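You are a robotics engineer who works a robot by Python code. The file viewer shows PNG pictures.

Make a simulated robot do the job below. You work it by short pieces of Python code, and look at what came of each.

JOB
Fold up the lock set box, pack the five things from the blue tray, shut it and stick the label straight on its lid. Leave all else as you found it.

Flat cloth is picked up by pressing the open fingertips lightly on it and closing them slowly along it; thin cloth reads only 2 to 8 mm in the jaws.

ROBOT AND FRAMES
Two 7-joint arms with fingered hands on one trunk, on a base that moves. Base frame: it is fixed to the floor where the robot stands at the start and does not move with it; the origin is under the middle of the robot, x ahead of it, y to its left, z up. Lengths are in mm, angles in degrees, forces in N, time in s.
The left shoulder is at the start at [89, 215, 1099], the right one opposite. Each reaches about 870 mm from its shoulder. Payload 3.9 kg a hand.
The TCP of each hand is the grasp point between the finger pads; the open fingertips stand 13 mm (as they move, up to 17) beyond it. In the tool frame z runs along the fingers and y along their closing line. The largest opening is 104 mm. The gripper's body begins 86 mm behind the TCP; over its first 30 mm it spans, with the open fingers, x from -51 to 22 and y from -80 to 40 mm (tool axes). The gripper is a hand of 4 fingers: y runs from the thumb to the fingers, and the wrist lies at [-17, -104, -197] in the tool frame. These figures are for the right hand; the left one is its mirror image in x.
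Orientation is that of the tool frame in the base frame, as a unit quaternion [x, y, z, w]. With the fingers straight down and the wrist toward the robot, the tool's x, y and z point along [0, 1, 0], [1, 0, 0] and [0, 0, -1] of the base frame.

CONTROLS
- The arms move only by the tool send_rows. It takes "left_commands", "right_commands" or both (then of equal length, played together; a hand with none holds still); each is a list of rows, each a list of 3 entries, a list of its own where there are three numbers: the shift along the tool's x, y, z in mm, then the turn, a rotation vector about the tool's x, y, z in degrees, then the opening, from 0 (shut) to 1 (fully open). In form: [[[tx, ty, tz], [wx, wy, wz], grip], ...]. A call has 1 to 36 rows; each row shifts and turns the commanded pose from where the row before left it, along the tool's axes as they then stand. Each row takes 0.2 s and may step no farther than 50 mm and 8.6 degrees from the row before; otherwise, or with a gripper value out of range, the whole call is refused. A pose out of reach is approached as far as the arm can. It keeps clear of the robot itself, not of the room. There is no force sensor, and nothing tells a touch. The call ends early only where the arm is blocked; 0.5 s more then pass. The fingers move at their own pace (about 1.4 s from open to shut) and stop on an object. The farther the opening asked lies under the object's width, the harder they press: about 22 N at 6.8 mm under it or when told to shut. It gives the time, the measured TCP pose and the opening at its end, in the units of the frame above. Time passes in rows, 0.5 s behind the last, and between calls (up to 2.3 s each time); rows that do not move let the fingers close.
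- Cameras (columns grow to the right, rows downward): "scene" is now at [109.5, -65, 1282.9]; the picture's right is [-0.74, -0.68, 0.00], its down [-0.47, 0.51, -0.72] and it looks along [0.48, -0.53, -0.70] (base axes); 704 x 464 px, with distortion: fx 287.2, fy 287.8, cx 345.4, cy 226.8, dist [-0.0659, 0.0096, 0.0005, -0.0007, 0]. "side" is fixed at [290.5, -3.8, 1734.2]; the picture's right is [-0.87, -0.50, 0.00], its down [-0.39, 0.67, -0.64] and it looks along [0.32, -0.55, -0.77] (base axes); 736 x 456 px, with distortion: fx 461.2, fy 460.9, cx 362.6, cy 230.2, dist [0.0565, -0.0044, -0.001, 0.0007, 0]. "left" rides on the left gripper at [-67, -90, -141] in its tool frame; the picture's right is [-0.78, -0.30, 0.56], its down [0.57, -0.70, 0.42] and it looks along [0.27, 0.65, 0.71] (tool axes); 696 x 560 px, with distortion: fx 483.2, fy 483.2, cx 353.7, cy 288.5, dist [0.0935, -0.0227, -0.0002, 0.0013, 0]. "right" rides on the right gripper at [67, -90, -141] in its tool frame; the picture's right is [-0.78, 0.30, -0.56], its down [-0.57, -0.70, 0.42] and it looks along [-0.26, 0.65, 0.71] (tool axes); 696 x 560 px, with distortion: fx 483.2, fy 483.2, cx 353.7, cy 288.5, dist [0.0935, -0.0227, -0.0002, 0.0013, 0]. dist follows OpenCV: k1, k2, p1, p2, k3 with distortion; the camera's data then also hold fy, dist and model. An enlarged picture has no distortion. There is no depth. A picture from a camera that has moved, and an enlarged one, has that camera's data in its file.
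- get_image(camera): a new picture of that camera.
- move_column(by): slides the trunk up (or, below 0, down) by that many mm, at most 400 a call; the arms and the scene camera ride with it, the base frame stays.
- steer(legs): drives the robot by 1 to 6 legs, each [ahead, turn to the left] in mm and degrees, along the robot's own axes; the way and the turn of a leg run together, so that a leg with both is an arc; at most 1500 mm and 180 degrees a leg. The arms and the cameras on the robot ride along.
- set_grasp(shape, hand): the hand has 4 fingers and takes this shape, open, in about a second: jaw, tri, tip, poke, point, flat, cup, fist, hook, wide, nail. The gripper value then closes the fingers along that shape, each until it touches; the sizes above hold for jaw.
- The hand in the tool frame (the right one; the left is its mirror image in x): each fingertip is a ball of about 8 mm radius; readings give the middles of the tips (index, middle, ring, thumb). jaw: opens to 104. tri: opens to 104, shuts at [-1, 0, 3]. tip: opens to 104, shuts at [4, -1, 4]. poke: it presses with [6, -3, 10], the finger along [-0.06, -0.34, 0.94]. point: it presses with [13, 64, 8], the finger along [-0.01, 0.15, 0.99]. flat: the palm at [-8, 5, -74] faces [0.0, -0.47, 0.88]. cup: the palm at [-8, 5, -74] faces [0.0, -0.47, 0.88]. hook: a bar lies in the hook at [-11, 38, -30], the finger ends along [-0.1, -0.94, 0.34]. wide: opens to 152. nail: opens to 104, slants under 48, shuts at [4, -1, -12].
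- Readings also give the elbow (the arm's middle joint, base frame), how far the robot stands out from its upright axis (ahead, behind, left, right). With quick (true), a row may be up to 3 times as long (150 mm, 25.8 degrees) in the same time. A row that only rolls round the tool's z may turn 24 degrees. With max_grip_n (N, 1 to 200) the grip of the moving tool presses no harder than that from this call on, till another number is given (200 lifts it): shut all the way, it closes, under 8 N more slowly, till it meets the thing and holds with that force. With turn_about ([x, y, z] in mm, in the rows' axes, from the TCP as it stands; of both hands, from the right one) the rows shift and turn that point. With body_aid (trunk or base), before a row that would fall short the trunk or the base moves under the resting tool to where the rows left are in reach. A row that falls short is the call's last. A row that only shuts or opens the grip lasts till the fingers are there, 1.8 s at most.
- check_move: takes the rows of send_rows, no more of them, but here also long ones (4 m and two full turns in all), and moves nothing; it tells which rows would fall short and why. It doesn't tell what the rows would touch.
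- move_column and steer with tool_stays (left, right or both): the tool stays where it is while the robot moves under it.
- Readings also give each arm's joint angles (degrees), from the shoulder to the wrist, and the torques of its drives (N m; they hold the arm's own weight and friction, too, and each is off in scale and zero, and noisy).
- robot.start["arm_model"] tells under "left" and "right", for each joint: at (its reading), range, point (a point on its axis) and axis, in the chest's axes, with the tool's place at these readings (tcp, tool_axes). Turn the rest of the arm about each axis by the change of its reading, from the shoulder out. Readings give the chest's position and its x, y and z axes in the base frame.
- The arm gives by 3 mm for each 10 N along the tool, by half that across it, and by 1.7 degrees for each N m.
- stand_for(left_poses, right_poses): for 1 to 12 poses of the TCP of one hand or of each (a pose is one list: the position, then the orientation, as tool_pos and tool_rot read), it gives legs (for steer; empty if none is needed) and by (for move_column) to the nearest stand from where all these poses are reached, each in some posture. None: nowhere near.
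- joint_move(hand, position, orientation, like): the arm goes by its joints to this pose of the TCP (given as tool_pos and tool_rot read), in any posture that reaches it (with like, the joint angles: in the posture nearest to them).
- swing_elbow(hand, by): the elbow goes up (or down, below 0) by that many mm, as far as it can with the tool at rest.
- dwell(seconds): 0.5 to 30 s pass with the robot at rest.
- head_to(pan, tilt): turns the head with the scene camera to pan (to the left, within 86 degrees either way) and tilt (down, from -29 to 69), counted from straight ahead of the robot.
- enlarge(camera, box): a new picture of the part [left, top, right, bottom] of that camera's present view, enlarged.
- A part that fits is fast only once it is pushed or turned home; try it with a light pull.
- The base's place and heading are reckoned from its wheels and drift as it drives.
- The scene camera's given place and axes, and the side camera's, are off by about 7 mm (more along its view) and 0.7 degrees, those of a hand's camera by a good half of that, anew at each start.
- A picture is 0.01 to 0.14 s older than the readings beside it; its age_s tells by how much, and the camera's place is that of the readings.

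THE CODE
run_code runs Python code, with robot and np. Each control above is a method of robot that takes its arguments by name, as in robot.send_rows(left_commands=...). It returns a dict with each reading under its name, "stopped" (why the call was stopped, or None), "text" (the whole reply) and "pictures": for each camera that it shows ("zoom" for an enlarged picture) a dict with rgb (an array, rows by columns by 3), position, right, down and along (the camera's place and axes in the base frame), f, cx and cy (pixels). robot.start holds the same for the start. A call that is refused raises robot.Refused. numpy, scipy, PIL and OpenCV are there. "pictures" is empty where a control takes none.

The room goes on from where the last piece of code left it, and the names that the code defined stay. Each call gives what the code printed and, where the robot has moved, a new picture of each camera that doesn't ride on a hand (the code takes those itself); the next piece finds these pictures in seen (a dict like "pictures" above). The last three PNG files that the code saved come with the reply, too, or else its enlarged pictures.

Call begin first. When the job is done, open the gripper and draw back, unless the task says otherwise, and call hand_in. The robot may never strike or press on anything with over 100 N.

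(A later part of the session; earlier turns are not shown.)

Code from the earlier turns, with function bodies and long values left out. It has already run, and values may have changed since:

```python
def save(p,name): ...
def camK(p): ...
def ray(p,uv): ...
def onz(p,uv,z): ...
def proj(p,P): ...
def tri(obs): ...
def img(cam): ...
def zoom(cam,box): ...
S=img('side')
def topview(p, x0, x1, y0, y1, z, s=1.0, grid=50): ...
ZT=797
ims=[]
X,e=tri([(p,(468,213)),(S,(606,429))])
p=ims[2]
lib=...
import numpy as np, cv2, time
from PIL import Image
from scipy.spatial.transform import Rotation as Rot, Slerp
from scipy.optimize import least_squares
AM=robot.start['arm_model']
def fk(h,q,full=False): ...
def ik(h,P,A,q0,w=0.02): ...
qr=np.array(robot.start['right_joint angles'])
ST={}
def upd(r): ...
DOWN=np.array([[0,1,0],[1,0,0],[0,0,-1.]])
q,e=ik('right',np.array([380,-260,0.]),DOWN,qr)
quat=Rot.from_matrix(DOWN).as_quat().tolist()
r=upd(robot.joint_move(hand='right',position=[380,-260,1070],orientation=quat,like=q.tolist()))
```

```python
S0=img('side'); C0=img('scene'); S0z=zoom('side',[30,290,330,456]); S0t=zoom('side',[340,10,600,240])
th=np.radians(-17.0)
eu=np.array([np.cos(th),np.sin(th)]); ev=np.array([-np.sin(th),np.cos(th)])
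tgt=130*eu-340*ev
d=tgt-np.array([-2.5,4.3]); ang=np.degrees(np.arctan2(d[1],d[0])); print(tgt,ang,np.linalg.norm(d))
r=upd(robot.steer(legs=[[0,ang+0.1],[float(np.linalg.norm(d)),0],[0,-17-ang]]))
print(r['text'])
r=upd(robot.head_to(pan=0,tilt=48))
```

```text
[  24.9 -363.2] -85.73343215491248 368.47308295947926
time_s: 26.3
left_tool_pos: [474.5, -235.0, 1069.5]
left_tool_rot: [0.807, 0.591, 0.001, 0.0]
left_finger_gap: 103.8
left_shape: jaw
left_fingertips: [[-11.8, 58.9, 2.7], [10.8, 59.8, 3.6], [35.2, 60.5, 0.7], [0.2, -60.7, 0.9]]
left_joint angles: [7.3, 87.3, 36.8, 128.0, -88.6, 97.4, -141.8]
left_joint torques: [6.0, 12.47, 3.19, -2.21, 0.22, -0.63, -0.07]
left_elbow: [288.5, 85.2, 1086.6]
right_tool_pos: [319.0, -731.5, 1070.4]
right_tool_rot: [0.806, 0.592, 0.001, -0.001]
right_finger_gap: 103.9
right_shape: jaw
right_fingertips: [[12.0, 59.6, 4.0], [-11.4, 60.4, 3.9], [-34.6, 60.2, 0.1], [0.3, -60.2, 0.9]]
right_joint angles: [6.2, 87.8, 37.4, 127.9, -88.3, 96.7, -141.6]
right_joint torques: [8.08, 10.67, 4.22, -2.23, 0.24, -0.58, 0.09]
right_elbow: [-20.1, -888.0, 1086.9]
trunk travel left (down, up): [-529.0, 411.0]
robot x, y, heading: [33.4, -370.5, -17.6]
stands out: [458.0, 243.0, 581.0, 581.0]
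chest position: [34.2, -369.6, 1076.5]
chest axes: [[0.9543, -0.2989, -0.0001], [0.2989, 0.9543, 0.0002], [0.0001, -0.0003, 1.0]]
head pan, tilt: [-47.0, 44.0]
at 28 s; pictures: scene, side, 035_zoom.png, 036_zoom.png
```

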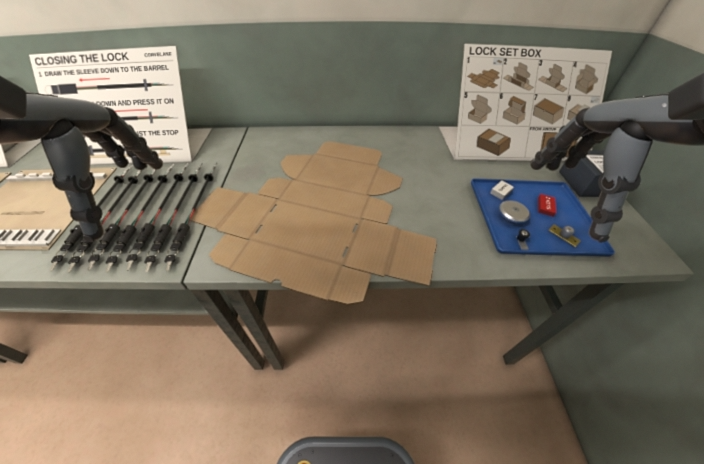

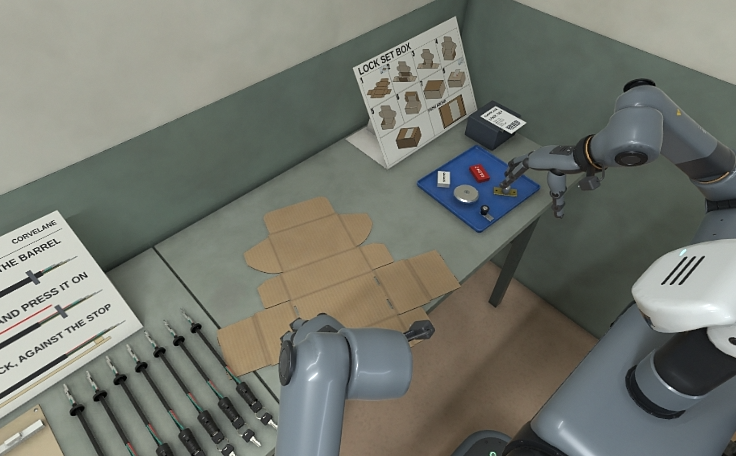

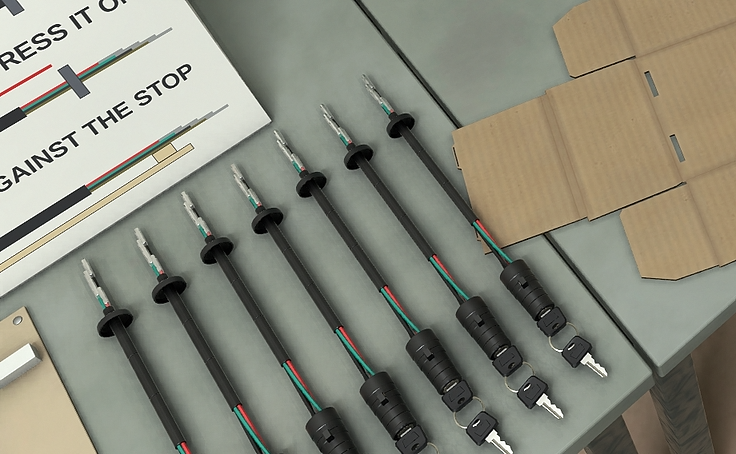

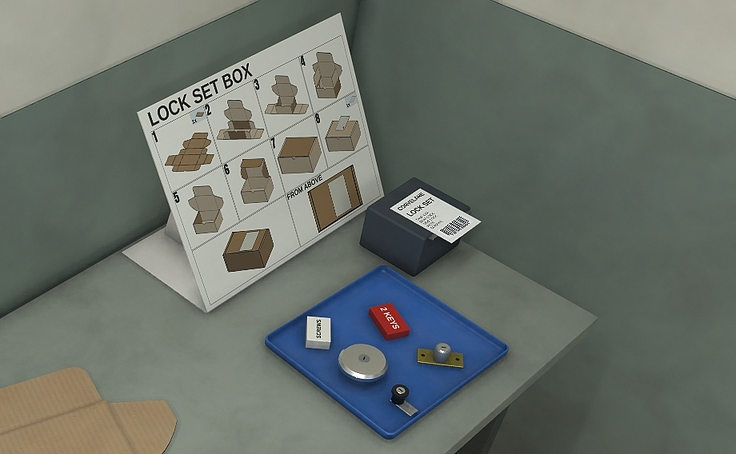

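```python
lib2 = r'''
TH=np.radians(-17.0)
RW=Rot.from_euler('z',TH).as_matrix()      # W->base
OW=RW@np.array([567.,-340.,0])+np.array([0,0,795.])
def b2w(P): return RW.T@(np.array(P,float)-OW)
def w2b(P): return RW@np.array(P,float)+OW
def meas(h):
    return b2w(ST[h+'_tool_pos']), RW.T@Rot.from_quat(ST[h+'_tool_rot']).as_matrix()
def tips(h):
    P,R=meas(h); return P+np.array(ST[h+'_fingertips'])@R.T
CMD={}; GR={'left':1.0,'right':1.0}
def sync(h=None):
    for k in ([h] if h else ['left','right']): CMD[k]=meas(k)
def Rx(a): return Rot.from_euler('x',a,degrees=True).as_matrix()
def Ry(a): return Rot.from_euler('y',a,degrees=True).as_matrix()
def Rz(a): return Rot.from_euler('z',a,degrees=True).as_matrix()
def ori(yaw=0,pitch=0,roll=0,spin=0):
    # pitch>0: fingers point forward; roll>0: fingers point left; spin about tool z
    return Rz(yaw)@Rx(roll)@Ry(-pitch)@DOWN@Rz(spin)
def V(*a): return np.array(a,float)
def angd(A,B): return np.degrees(np.linalg.norm(Rot.from_matrix(A.T@B).as_rotvec()))
def seg(P0,R0,P1,R1,n):
    rv=Rot.from_matrix(R0.T@R1).as_rotvec()
    return [(P0+(P1-P0)*k/n,R0@Rot.from_rotvec(rv*k/n).as_matrix()) for k in range(1,n+1)]
def plan(h,wps,v=30,w=7):
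    # wps: list of (P,R,grip) (None keeps)
    P0,R0=CMD[h]; g=GR[h]; out=[]
    for wp in wps:
        wp=list(wp)+[None]*(3-len(wp))
        P1=P0 if wp[0] is None else np.array(wp[0],float); R1=R0 if wp[1] is None else wp[1]
        g1=g if wp[2] is None else wp[2]
        n=max(1,int(np.ceil(max(np.linalg.norm(P1-P0)/v,angd(R0,R1)/w)-1e-6)))
        for k,(p,r) in enumerate(seg(P0,R0,P1,R1,n)): out.append((p,r,g+(g1-g)*(k+1)/n))
        P0,R0,g=P1,R1,g1
    return out
def torows(start,poses):
    P,R=start; rows=[]
    for p,r,g in poses:
        rows.append([(R.T@(p-P)).tolist(),np.degrees(Rot.from_matrix(R.T@r).as_rotvec()).tolist(),float(np.clip(g,0,1))]); P,R=p,r
    return rows
def play(left=None,right=None,**kw):
    d={k:list(v) for k,v in (('left',left),('right',right)) if v}
    n=max(len(v) for v in d.values())
    for k in d: d[k]+= [d[k][-1]]*(n-len(d[k]))
    for i in range(0,n,36):
        args={k+'_commands':torows(CMD[k],d[k][i:i+36]) for k in d}
        r=upd(robot.send_rows(**args,**kw)); ST['last']=r['text']
        for k in d:
            p,R,g=d[k][i:i+36][-1]; CMD[k]=(p,R); GR[k]=g
        if r['stopped']:
            print(r['text'][:400])
            for k in d: sync(k)
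            raise RuntimeError('stopped')
    return r
def chk(h,wps):
    po=plan(h,wps,v=400,w=40)
    r=robot.check_move(**{h+'_commands':torows(CMD[h],po)}); return r['text']
def go(h,*wps,v=30,w=7,**kw):
    return play(**{h:plan(h,wps,v,w)},**kw)
def rep(h=None):
    for k in ([h] if h else ['left','right']):
        P,R=meas(k); print(k,'tcp',P,'err',P-CMD[k][0],'ang %.1f'%angd(R,CMD[k][1]),'gap',ST[k+'_finger_gap'],'q',np.array(ST[k+'_joint angles']).round().astype(int).tolist())
def jm(h,P,R,like=None):
    kw={} if like is None else {'like':[float(x) for x in like]}
    r=upd(robot.joint_move(hand=h,position=w2b(P).tolist(),orientation=Rot.from_matrix(RW@R).as_quat().tolist(),**kw))
    CMD[h]=(np.array(P,float),R)
    if r['stopped']: sync(h); print(r['text'][:300]); raise RuntimeError('stopped')
    return r
def shape(h,s):
    r=upd(robot.set_grasp(shape=s,hand=h)); GR[h]=1.0; return r
CORR={}
def camW(p,cam):
    p=dict(p); R=np.array([p['right'],p['down'],p['along']],float)@RW
    U,S_,Vt=np.linalg.svd(R); R=U@Vt
    c=b2w(p['position']); p['raw']=(R.copy(),c.copy()); p['cam']=cam
    if cam in CORR:
        x=CORR[cam]; c=c+R.T@x[3:]; R=Rot.from_rotvec(np.radians(x[:3])).as_matrix()@R
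    p['right'],p['down'],p['along']=R; p['position']=c
    return p
def img(cam): return camW(robot.get_image(camera=cam)['pictures'][cam],cam)
def zoom(cam,box): return camW(robot.enlarge(camera=cam,box=[int(round(b)) for b in box])['pictures']['zoom'],cam)
def look(cam,P,rad):
    p=img(cam); uv=proj(p,P)[0]; s=p['f']*rad/abs((np.array(P)-p['position'])@p['along'])
    H,W=p['rgb'].shape[:2]; a=W/H
    b=[max(0,uv[0]-s*a),max(0,uv[1]-s),min(W,uv[0]+s*a),min(H,uv[1]+s)]
    return zoom(cam,b)
def mark(p,pts,rad=None,col=(0,255,0)):
    im=p['rgb'].copy() if isinstance(p,dict) else p
    for P in np.array(pts).reshape(-1,3):
        uv=proj(p,P)[0]; 
        if not np.all(np.abs(uv)<1e4): continue
        r=2 if rad is None else p['f']*rad/abs((P-p['position'])@p['along'])
        cv2.circle(im,(int(uv[0]*16),int(uv[1]*16)),int(r*16),col,1,cv2.LINE_AA,4)
    return im
def sv(im,name): Image.fromarray(im['rgb'] if isinstance(im,dict) else im).save(name)
def tile(ims,nc,sc=1.0):
    ims=[i['rgb'] if isinstance(i,dict) else i for i in ims]
    ims=[cv2.resize(i,None,fx=sc,fy=sc,interpolation=cv2.INTER_AREA) for i in ims]
    H=max(i.shape[0] for i in ims);W=max(i.shape[1] for i in ims);nr=-(-len(ims)//nc)
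    o=np.zeros((H*nr,W*nc,3),np.uint8)
    for k,i in enumerate(ims): o[k//nc*H:k//nc*H+i.shape[0],k%nc*W:k%nc*W+i.shape[1]]=i
    return o
def chest():
    return b2w(ST['chest position']), RW.T@np.array(ST['chest axes']).T
def ikw(h,P,R,q0=None):
    c,A=chest(); q0=np.array(ST[h+'_joint angles']) if q0 is None else np.array(q0,float)
    return ik(h,A.T@(np.array(P)-c),A.T@R,q0)
'''
exec(lib2)
sync(); print(chest()); rep()
upd(robot.move_column(by=100)); sync(); print(chest())
print(chk('right',[(V(60,-60,200),ori(90,0))]))
print(ikw('right',V(60,-60,200),ori(90,0)), ikw('right',V(60,-60,200),ori(90,0),[0,50,40,110,80,-80,0]))
```

```text
(array([-426.3,   -3.2,  281.5]), array([[ 1.,  0.,  0.],
       [-0.,  1.,  0.],
       [-0.,  0.,  1.]]))
left tcp [-44.3 253.9 274.4] err [0. 0. 0.] ang 0.0 gap 103.8 q [7, 87, 37, 128, -89, 98, -142]
right tcp [ -48.5 -266.4  275.4] err [0. 0. 0.] ang 0.0 gap 103.9 q [6, 88, 37, 128, -88, 97, -142]
(array([-428. ,   -3.1,  377.9]), array([[ 1.,  0.,  0.],
       [-0.,  1., -0.],
       [-0.,  0.,  1.]]))
right hand would fall short: row 2, 3 (row 2: joint 7 at its end (1 is at the shoulder); short by 69.0 mm and 22.0 degrees; another posture of the arm reaches the last pose; with body_aid the robot looks for a place from which the rows are in reach)
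right fingertips at the last pose, as now bent (base frame): [[488.0, -505.0, 994.0], [510.0, -511.0, 993.0], [533.0, -518.0, 997.0], [465.0, -623.0, 996.0]]
(array([ 140.3,   43.8, -142.9,  104.1, -162. ,  -38.9,  -90.7]), np.float64(0.04286338991862341)) (array([ 37.2,  30.6, -19. , 117.7,  77.7, -99.4, -26.4]), np.float64(0.009350403211010596))
at 30 s; pictures: scene, side
```

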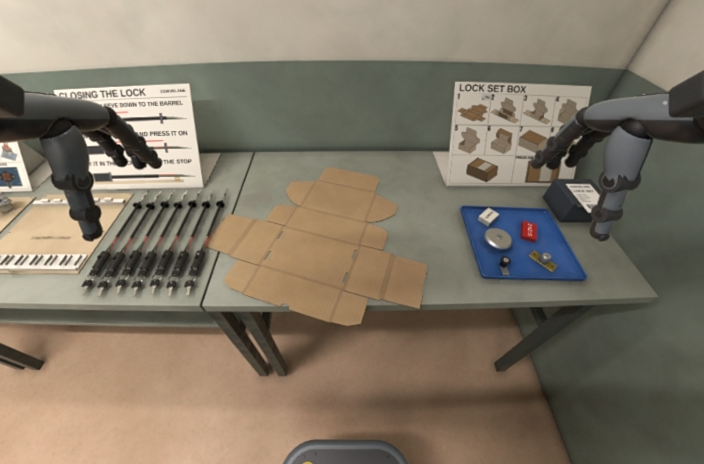

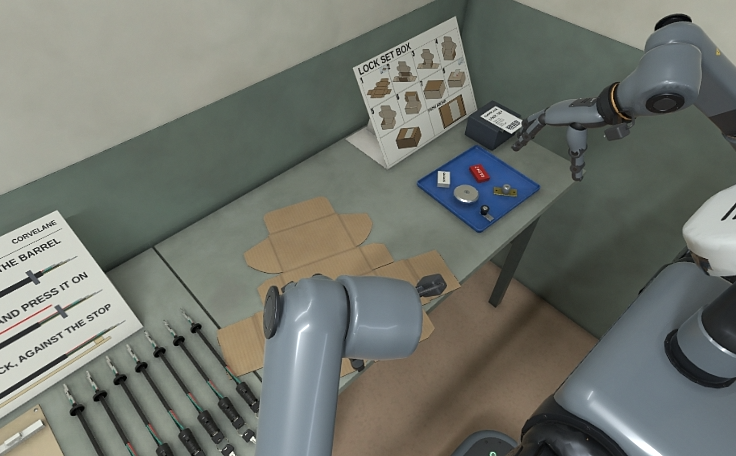

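```python
qA=[0,50,40,110,80,-80,0]
q,e=ikw('right',V(60,-60,230),ori(90,0),qA); print(q,e)
jm('right',V(60,-60,230),ori(90,0),q); rep('right')
q,e=ikw('left',V(-100,480,230),ori(0,0),qA); print(q,e)
jm('left',V(-100,480,230),ori(0,0),q); rep('left')
ims=[]
for s in ['jaw','nail','point','poke','flat','hook']:
    shape('right',s)
    p=look('scene',meas('right')[0]+V(0,-30,60),130); ims.append(mark(p,tips('right'),8)); print(s,ST['right_fingertips'])
sv(tile(ims,2,0.9),'a.png')
```

```text
[  40.7   30.7  -17.2  117.5   80.4 -101.7  -23.7] 0.009730204817916616
right tcp [ 59.5 -59.9 230.2] err [-0.5  0.1  0.2] ang 0.1 gap 103.9 q [45, 44, -26, 118, 90, -89, -23]
[-25.1  40.   55.3 140.9  70.1 -97.5   2.1] 0.006546910546031414
left tcp [-100.4  480.2  230.3] err [-0.4  0.2  0.3] ang 0.2 gap 103.8 q [-42, 48, 59, 141, 78, -82, 5]
jaw [[12.0, 59.6, 4.0], [-11.4, 60.4, 3.9], [-34.6, 60.2, 0.1], [0.3, -60.2, 0.9]]
nail [[12.5, 58.3, 3.4], [-10.8, -3.2, -42.3], [-29.7, -7.4, -49.2], [0.3, -60.2, 0.9]]
point [[12.9, 65.5, -0.8], [-10.9, -7.2, -51.0], [-29.6, -9.4, -57.3], [19.5, 32.2, -27.0]]
poke [[6.8, -1.5, 1.9], [-11.7, -3.2, -43.2], [-30.1, -6.5, -48.8], [18.7, 1.5, -33.9]]
flat [[16.4, 91.0, -18.6], [-11.1, 102.5, -17.6], [-37.8, 92.5, -19.4], [42.3, 53.8, -44.9]]
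hook [[10.8, 34.4, -16.4], [-10.7, 39.2, -8.8], [-32.1, 34.2, -14.3], [49.2, 49.6, -42.2]]
at 46 s; pictures: scene, side, a.png
```

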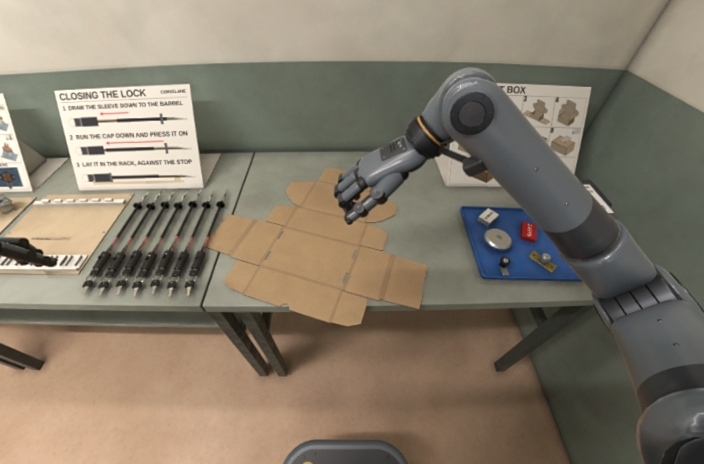

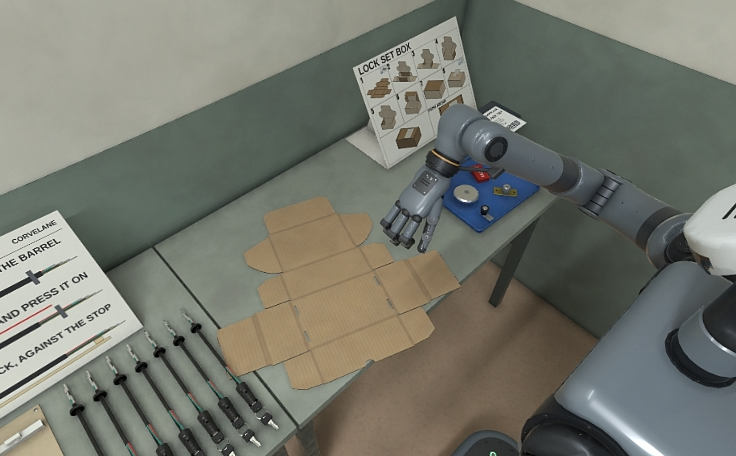

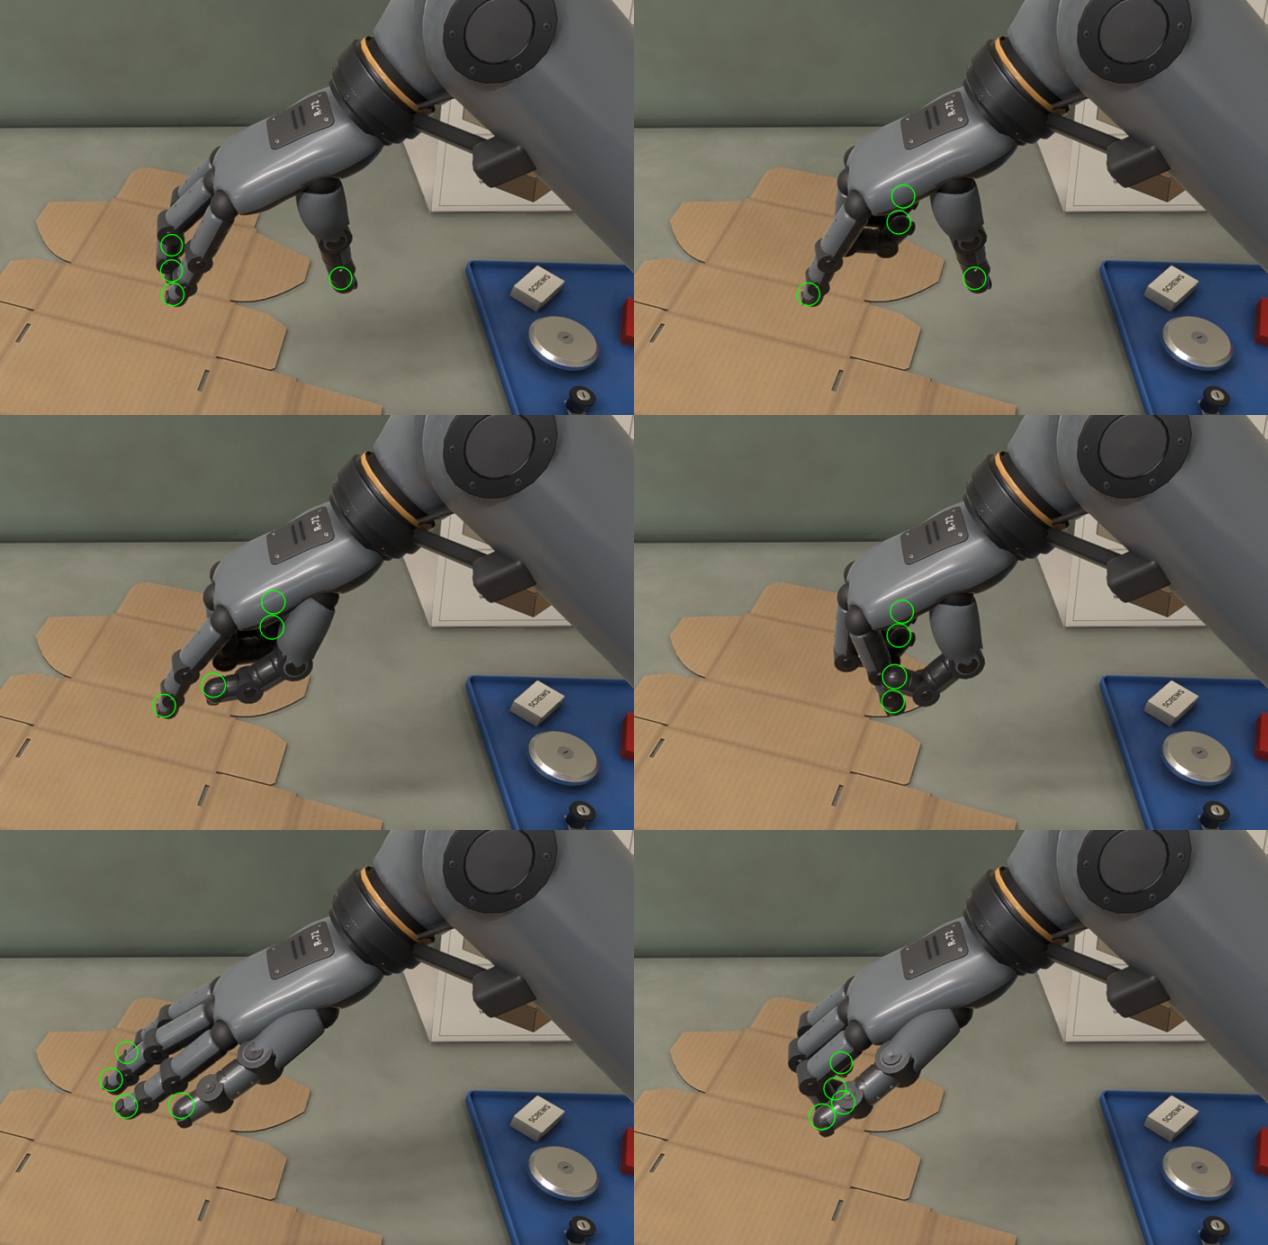

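```python
shape('right','jaw')
p=img('scene'); c=p['position']; al=p['along']; print(c,al)
P=c+al*420
x=-al; z0=np.cross(x,V(0,1,0)); z=z0*np.cos(np.radians(50))+V(0,1,0)*np.sin(np.radians(50)); y=np.cross(z,x)
R=np.array([x,y,z]).T; print(P,R,ikw('right',P,R)); print(chk('right',[(P,R)]))
go('right',(P,R)); rep('right')
def toolview(h,x0=0,s=3.0,yr=(-110,110),zr=(-130,30),cam='scene'):
    P,R=meas(h); p=look(cam,P+R@V(0,np.mean(yr),np.mean(zr)),max(yr[1]-yr[0],zr[1]-zr[0])*0.62)
    ys=np.arange(yr[1],yr[0],-1/s); zs=np.arange(zr[0],zr[1],1/s); Z,Y=np.meshgrid(zs,ys,indexing='ij')
    Q=np.stack([np.full_like(Y,x0),Y,Z],-1).reshape(-1,3)@R.T+P
    uv=proj(p,Q).reshape(len(zs),len(ys),2).astype(np.float32)
    im=cv2.remap(p['rgb'],uv[...,0],uv[...,1],cv2.INTER_CUBIC); im=(255*(im/255.)**0.6).astype(np.uint8).copy()
    for yy in range(yr[0],yr[1],10):
        for zz in range(zr[0],zr[1],10):
            cv2.circle(im,(int((yr[1]-yy)*s),int((zz-zr[0])*s)),1 if (yy%50 or zz%50) else 2,(255,255,0) if (yy or zz) else (255,0,0),-1)
    for t in ST[h+'_fingertips']: cv2.circle(im,(int((yr[1]-t[1])*s),int((t[2]-zr[0])*s)),int(8*s),(0,255,0),1)
    return im
ims=[]
for s,g in [('jaw',1),('jaw',0.45),('jaw',0.0),('nail',0.45),('nail',0.2),('wide',1)]:
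    if ST['right_shape']!=s: shape('right',s)
    go('right',(None,None,g)); upd(robot.dwell(seconds=0.5))
    ims.append(toolview('right',8,2.8)); print(s,g,ST['right_finger_gap'],ST['right_fingertips'])
sv(tile(ims,2),'a.png')
```

```text
[-292.6   -4.4  585.6] [ 0.7 -0.  -0.7]
[-11.8  -7.1 273.3] [[-0.7  0.6 -0.5]
 [ 0.   0.6  0.8]
 [ 0.7  0.5 -0.4]] (array([ 14.6,  30.6,  -8.2, 125.1, 109.5, -66.7,   1.4]), np.float64(0.007318920369671638))
every row is in reach
right fingertips at the last pose, as now bent (base frame): [[464.0, -463.0, 1106.0], [480.0, -466.0, 1089.0], [495.0, -475.0, 1072.0], [383.0, -517.0, 1042.0]]
right tcp [-10.8  -7.1 274. ] err [0.9 0.  0.7] ang 0.1 gap 102.6 q [15, 32, -9, 125, 110, -66, 1]
jaw 1 102.6 [[12.0, 56.6, 3.0], [-11.0, 59.4, 4.3], [-35.0, 59.7, 0.4], [0.2, -59.4, 1.5]]
jaw 0.45 46.8 [[9.6, 30.8, 4.4], [-10.6, 31.3, 4.3], [-32.0, 31.4, 0.0], [0.0, -31.5, 2.8]]
jaw 0.0 0.0 [[6.6, 3.3, 4.4], [-10.9, 3.7, 2.8], [-30.3, 5.0, 0.6], [-0.9, -2.4, 1.5]]
nail 0.45 46.8 [[10.0, 29.8, -12.3], [-10.7, -2.9, -46.5], [-30.3, -7.6, -53.4], [-0.1, -31.7, -13.1]]
nail 0.2 20.5 [[9.1, 16.6, -10.9], [-10.7, -3.5, -45.1], [-30.3, -7.6, -53.4], [-0.5, -19.4, -13.0]]
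wide 1 151.7 [[15.3, 82.8, -13.7], [-11.0, 84.0, -13.9], [-36.4, 84.1, -17.1], [0.1, -83.7, -13.7]]
at 63 s; pictures: scene, side, a.png
```

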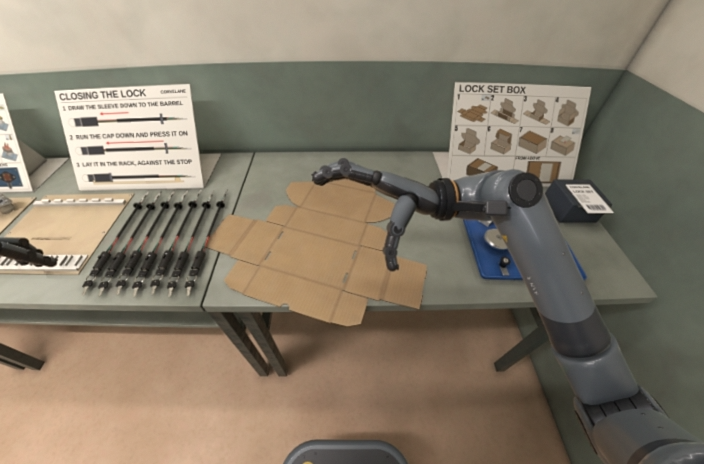

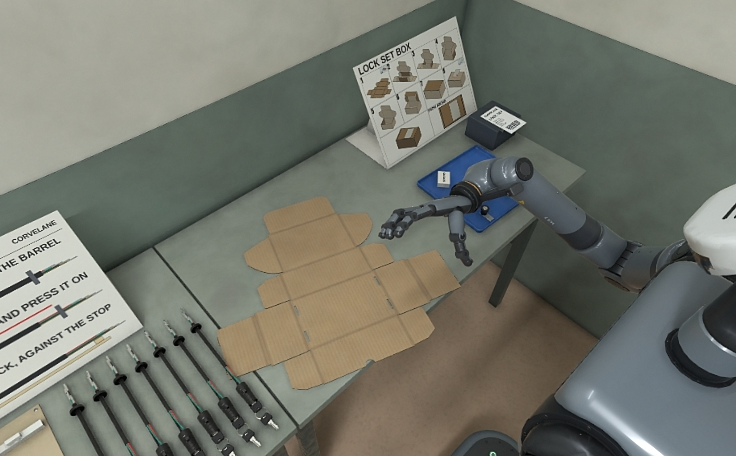

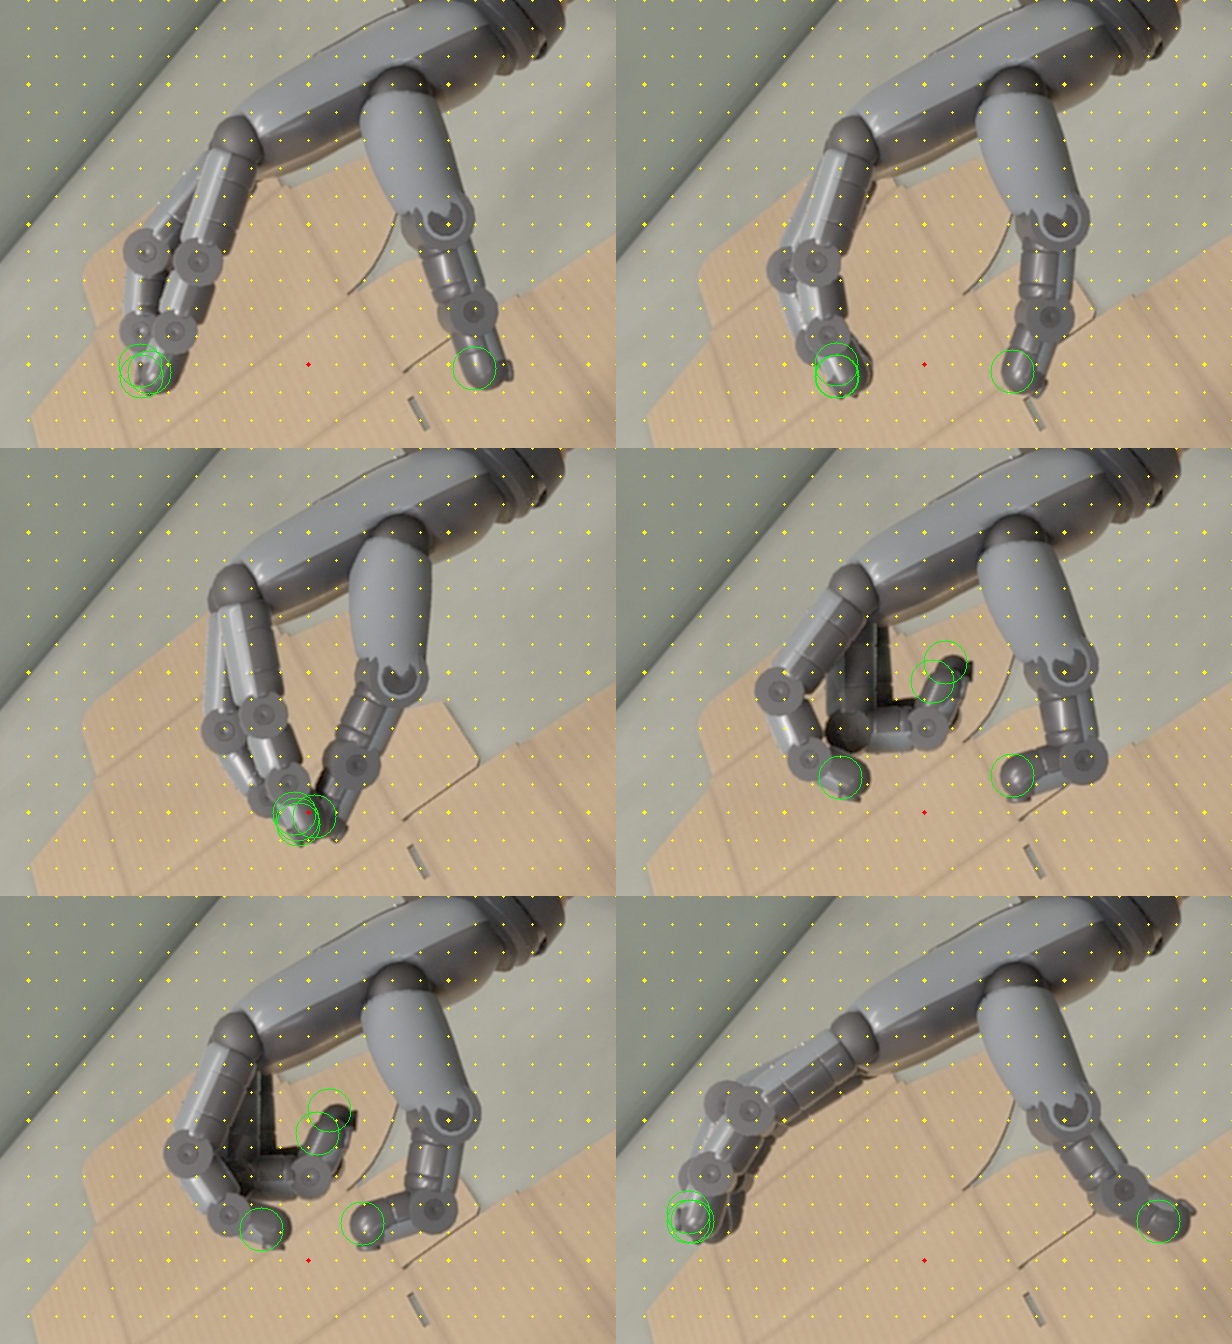

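```python
shape('right','fist'); shape('left','fist')
views=[]
def hv(h,poses):
    for P,R in poses:
        t=chk(h,[(P,R)])
        if 'every row' not in t: print(h,P,t[:200]); continue
        go(h,(P,R),v=45,w=8); upd(robot.dwell(seconds=0.5)); views.append(img(h)); rep(h)
hv('right',[(V(0,-100,220),ori(20,-15)),(V(100,-130,200),ori(70,-15)),(V(-20,40,170),ori(-30,-10)),(V(60,-40,280),ori(10,-35)),(V(-30,-200,150),ori(40,10))])
go('right',(V(-100,-450,230),ori(0,0)),v=45)
hv('left',[(V(0,250,220),ori(-20,-15)),(V(100,280,200),ori(-70,-15)),(V(-20,110,170),ori(30,-10)),(V(60,190,280),ori(-10,-35)),(V(-30,300,200),ori(-40,10))])
go('left',(V(-100,480,230),ori(0,0)),v=45)
views.append(zoom('scene',[195,150,445,335])); views.append(zoom('side',[205,185,465,400]))
sv(tile(views,4,0.45),'a.png')
```

```text
right tcp [  -0.4 -101.1  221.8] err [-0.4 -1.1  1.8] ang 0.2 gap 0.3 q [47, 59, -37, 141, 67, -98, 59]
right tcp [ 101.2 -129.1  198.5] err [ 1.2  0.9 -1.5] ang 0.2 gap 0.3 q [52, 54, -37, 114, 83, -88, -9]
right tcp [-19.6  39.9 171.2] err [ 0.4 -0.1  1.2] ang 0.1 gap 0.3 q [72, 31, -71, 128, 59, -116, 133]
right tcp [ 60.  -39.5 278.6] err [ 0.   0.5 -1.4] ang 0.2 gap 0.3 q [82, 48, -57, 107, 95, -102, 65]
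right [ -30. -200.  150.] right hand would fall short: row 2 (row 2: joint 4, 6 at its end (1 is at the shoulder); short by 66.0 mm and 15.0 degrees; another posture of the arm reaches the last pose; with body_aid the robot lo
left tcp [  2.1 252.7 220. ] err [2.1 2.7 0. ] ang 0.3 gap 0.0 q [-51, 111, 55, 138, 93, -59, 35]
left tcp [100.  280.1 201. ] err [-0.   0.1  1. ] ang 0.2 gap 0.0 q [-59, 137, 55, 100, 135, -55, -47]
left tcp [-19.4 110.2 169.7] err [ 0.6  0.2 -0.3] ang 0.2 gap 0.0 q [-59, 146, 62, 143, 76, -70, 128]
left tcp [ 60.1 186.7 279.7] err [ 0.1 -3.3 -0.3] ang 0.4 gap 0.0 q [-56, 144, 69, 105, 121, -77, 38]
left tcp [-28.5 299.  199. ] err [ 1.5 -1.  -1. ] ang 0.2 gap 0.0 q [-65, 81, 58, 144, 102, -39, -16]
at 95 s; pictures: scene, side, a.png
```

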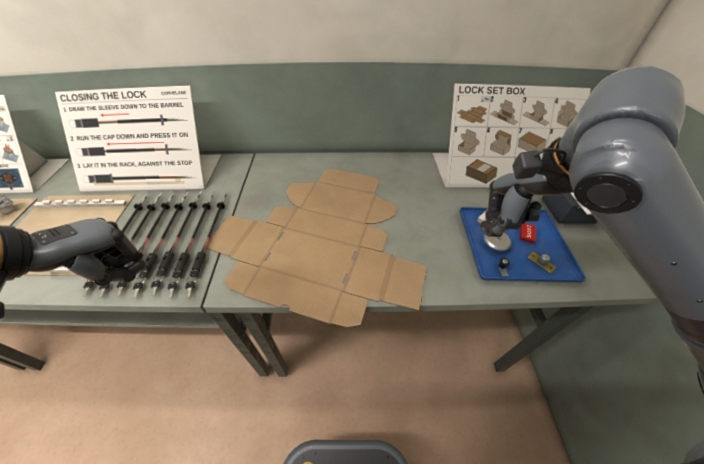

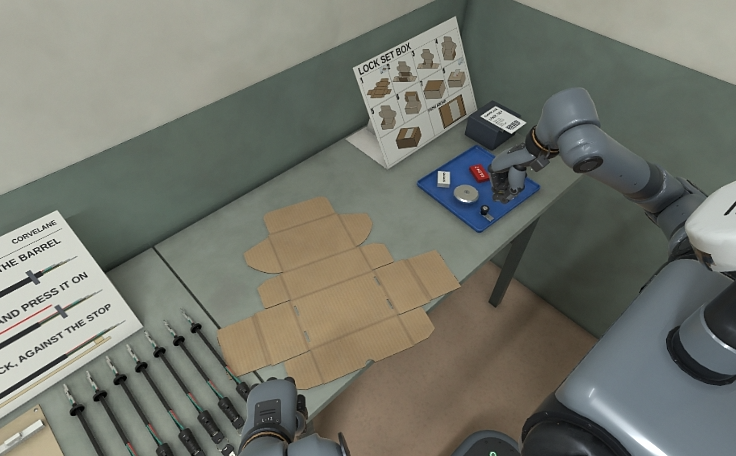

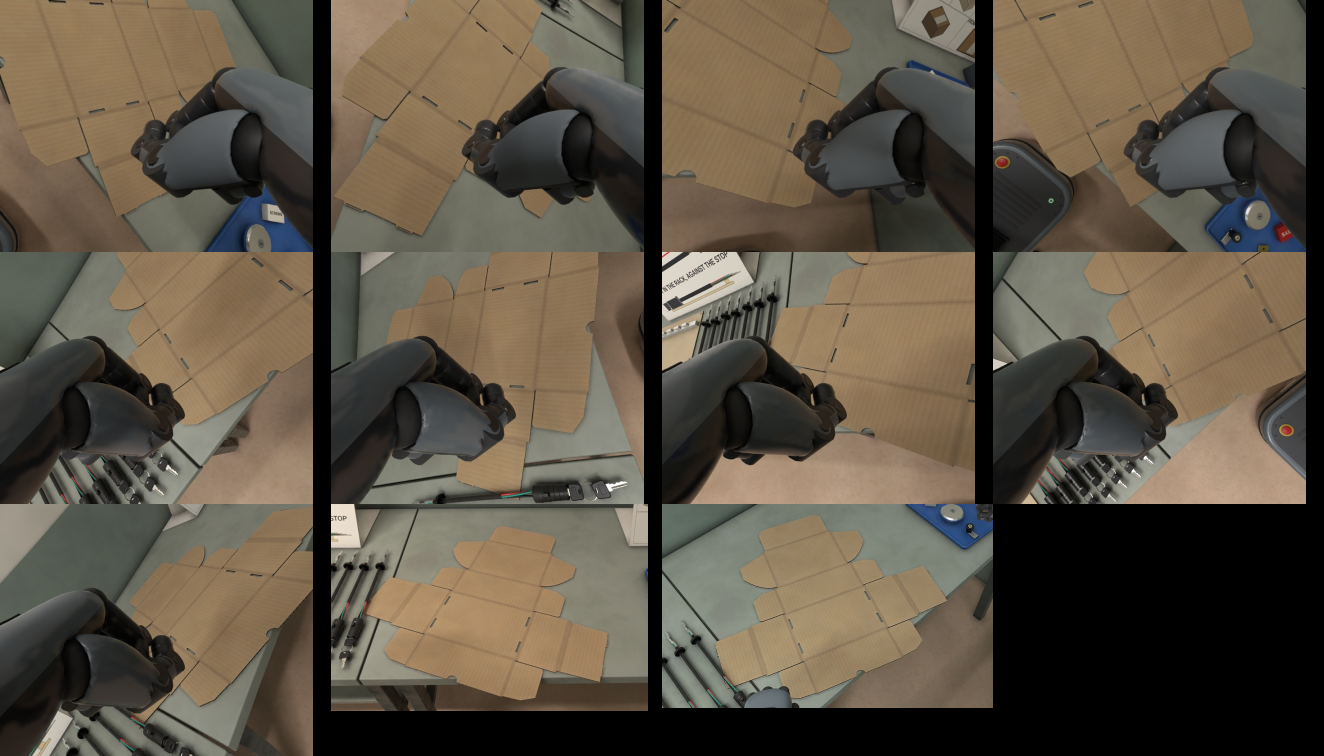

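```python
X0,X1,Y0,Y1,s=-120,520,-260,420,2.0
def rect(p,z):
    xs=np.arange(X1,X0,-1/s); ys=np.arange(Y1,Y0,-1/s); X,Y=np.meshgrid(xs,ys,indexing='ij')
    P=np.stack([X,Y,np.full_like(X,z)],-1).reshape(-1,3)
    K,d,R,c=camK(p); q=(P-c)@R.T; xn=q[:,0]/q[:,2]; yn=q[:,1]/q[:,2]; r2=xn**2+yn**2
    k=1+d[0]*r2+d[1]*r2**2; xd=xn*k+2*d[2]*xn*yn+d[3]*(r2+2*xn**2); yd=yn*k+d[2]*(r2+2*yn**2)+2*d[3]*xn*yn
    u=K[0,0]*xd+K[0,2]; v=K[1,1]*yd+K[1,2]; bad=(q[:,2]<10)|(r2>2.5); u[bad]=-10
    im=cv2.remap(p['rgb'],u.reshape(X.shape).astype(np.float32),v.reshape(X.shape).astype(np.float32),cv2.INTER_LINEAR).astype(np.float32)
    return cv2.GaussianBlur(im[...,0]-im[...,2],(0,0),1.2)
ref=rect(views[-1],2)
m=np.zeros(ref.shape,np.uint8); m[30:int((X1-15)*s),int((Y1-345)*s):-40]=1
pts=cv2.goodFeaturesToTrack(ref,60,0.02,25,mask=m,blockSize=9)[:,0].astype(int); print(len(pts))
obs=[]
for vi,p in enumerate(views):
    im=rect(p,2); n=0; ds=[]
    for k,(cx,cy) in enumerate(pts):
        w=26; sr=36
        if min(cx,cy)<w+sr or cx+w+sr>=im.shape[1] or cy+w+sr>=im.shape[0]: continue
        t=ref[cy-w:cy+w+1,cx-w:cx+w+1]; win=im[cy-w-sr:cy+w+sr+1,cx-w-sr:cx+w+sr+1]
        res=cv2.matchTemplate(win,t,cv2.TM_CCOEFF_NORMED); _,mx,_,loc=cv2.minMaxLoc(res)
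        if mx<0.86 or min(loc)==0 or max(loc)==2*sr: continue
        a,b=loc; dx=0.5*(res[b,a-1]-res[b,a+1])/(res[b,a-1]-2*mx+res[b,a+1]); dy=0.5*(res[b-1,a]-res[b+1,a])/(res[b-1,a]-2*mx+res[b+1,a])
        P=V(X1-(cy+b+dy-sr)/s,Y1-(cx+a+dx-sr)/s,2); ds.append([-(b-sr)/s,-(a-sr)/s])
        obs.append((vi,k,proj(p,P)[0])); n+=1
    print(vi,p['cam'],n,np.median(ds,0) if ds else None)
cams=['scene','side','left','right']
def corrected(p,x):
    R,c=p['raw']; q=dict(p); q['position']=c+R.T@x[3:]; q['right'],q['down'],q['along']=Rot.from_rotvec(np.radians(x[:3])).as_matrix()@R; return q
sig={'scene':[.5,.5,.5,4,4,6],'side':[1,1,1,15,15,10],'left':[.3,.3,.3,2.5,2.5,4],'right':[.3,.3,.3,2.5,2.5,4]}
def resid(x):
    Pn=np.c_[x[25:].reshape(-1,2),np.full(len(pts),x[24])]; out=[]
    for vi,p in enumerate(views):
        o=[(k,uv) for v_,k,uv in obs if v_==vi]
        if not o: continue
        j=cams.index(p['cam']); q=corrected(p,x[6*j:6*j+6]); Pk=Pn[[k for k,_ in o]]
        dist=np.linalg.norm(Pk-q['position'],axis=1)[:,None]
        out.append(((proj(q,Pk)-np.array([uv for _,uv in o]))*dist/p['f']/0.8).ravel())
    return np.r_[np.concatenate(out),x[:24]/np.concatenate([sig[c] for c in cams])]
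x0=np.r_[np.zeros(24),2,np.c_[X1-pts[:,1]/s,Y1-pts[:,0]/s].ravel()]
sol=least_squares(resid,x0,loss='soft_l1')
with np.printoptions(precision=2): print(sol.x[:24].reshape(4,6),sol.x[24],np.median(abs(sol.fun))*.8,np.percentile(abs(sol.fun),90)*.8)
```

```text
56
0 right 22 [-1.5  2. ]
1 right 38 [-6.8 -2. ]
2 right 23 [ 4.  -2.5]
3 right 28 [-2.8  0.5]
4 left 35 [-8.   1.5]
5 left 36 [-2.   2.2]
6 left 24 [-8. -2.]
7 left 32 [-9.5  0. ]
8 left 38 [-4.   0.5]
9 scene 54 [-2.5 -4.2]
10 side 56 [0. 0.]
[[-0.11 -0.06  0.16 -3.01 -2.34 -0.05]
 [-0.3  -0.2   0.56 -1.41  1.05 -6.14]
 [-0.29  0.44 -0.13  0.32 -4.42 -0.77]
 [-0.26  0.19 -0.29  5.92  3.97  2.96]] 7.6004434685176845 0.44350152955489064 7.942369297968165
at 95 s; pictures: none, as the robot has not moved
```

```python
obs=sorted(obs,key=lambda o:o[0])
for it in range(2):
    e=np.linalg.norm(sol.fun[:-24].reshape(-1,2),axis=1)*0.8
    obs=[o for o,ee in zip(obs,e) if ee<2.5]
    sol=least_squares(resid,sol.x,loss='soft_l1')
with np.printoptions(precision=2): print(len(obs),sol.x[:24].reshape(4,6),sol.x[24],np.median(abs(sol.fun))*.8,np.percentile(abs(sol.fun),90)*.8)
for j,cn in enumerate(cams): CORR[cn]=sol.x[6*j:6*j+6].copy()
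ztop=sol.x[24]
OW=OW+V(0,0,ztop-3); print(OW); sync()
Zs=zoom('side',[205,185,465,400]); Zc=zoom('scene',[195,150,445,335])
def boxview(p,c,yaw,z=3,s=1.8,ar=(-170,380),br=(-310,310),grid=50):
    a=np.arange(ar[1],ar[0],-1/s); b=np.arange(br[1],br[0],-1/s); A,B=np.meshgrid(a,b,indexing='ij')
    P=np.stack([A,B,np.full_like(A,z)],-1).reshape(-1,3)@Rz(yaw).T+V(c[0],c[1],0)
    uv=proj(p,P).reshape(len(a),len(b),2).astype(np.float32)
    im=cv2.remap(p['rgb'],uv[...,0],uv[...,1],cv2.INTER_CUBIC).copy()
    for x in range(int(np.ceil(ar[0]/grid))*grid,ar[1],grid):
        r=int((ar[1]-x)*s); cv2.putText(im,str(x),(2,r+4),0,0.35,(255,255,0),1)
        for y in range(int(np.ceil(br[0]/grid))*grid,br[1],grid): cv2.circle(im,(int((br[1]-y)*s),r),1,(0,0,255),-1)
    for y in range(int(np.ceil(br[0]/grid))*grid,br[1],grid): cv2.putText(im,str(y),(int((br[1]-y)*s)-12,12),0,0.35,(255,255,0),1)
    return im
sl=np.array([onz(Zs,uv,3) for uv in [(286,266.5),(307.5,320),(456.5,203),(483,252)]]); print(sl)
BC=sl.mean(0); dv=(sl[0]+sl[1]-sl[2]-sl[3]); BY=np.degrees(np.arctan2(dv[1],dv[0]))-90; print(BC,BY)
sv(boxview(Zs,BC,BY,s=2),'a.png')
print('edge',[onz(Zs,uv,0) for uv in [(365,445),(700,140)]])
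```

```text
308 [[ -0.05   0.02   0.24  -2.07  -3.62  -2.83]
 [ -0.42  -0.09   0.64   0.46   2.81 -10.23]
 [ -0.24   0.5    0.01   0.6   -4.08  -2.21]
 [ -0.16  -0.14  -0.14   3.91   3.     2.9 ]] 7.542009156445911 0.19563539881570624 0.6908647551950589
[ 442.8 -490.9  799.5]
[[202.7 166.    3. ]
 [136.6 188.2   3. ]
 [137.5 -28.6   3. ]
 [ 71.2  -5.6   3. ]]
[137.  80.   3.] -18.5812003127038
edge [array([ -3.4, 228.2,   0. ]), array([   6.4, -311.6,    0. ])]
at 95 s; pictures: a.png
```

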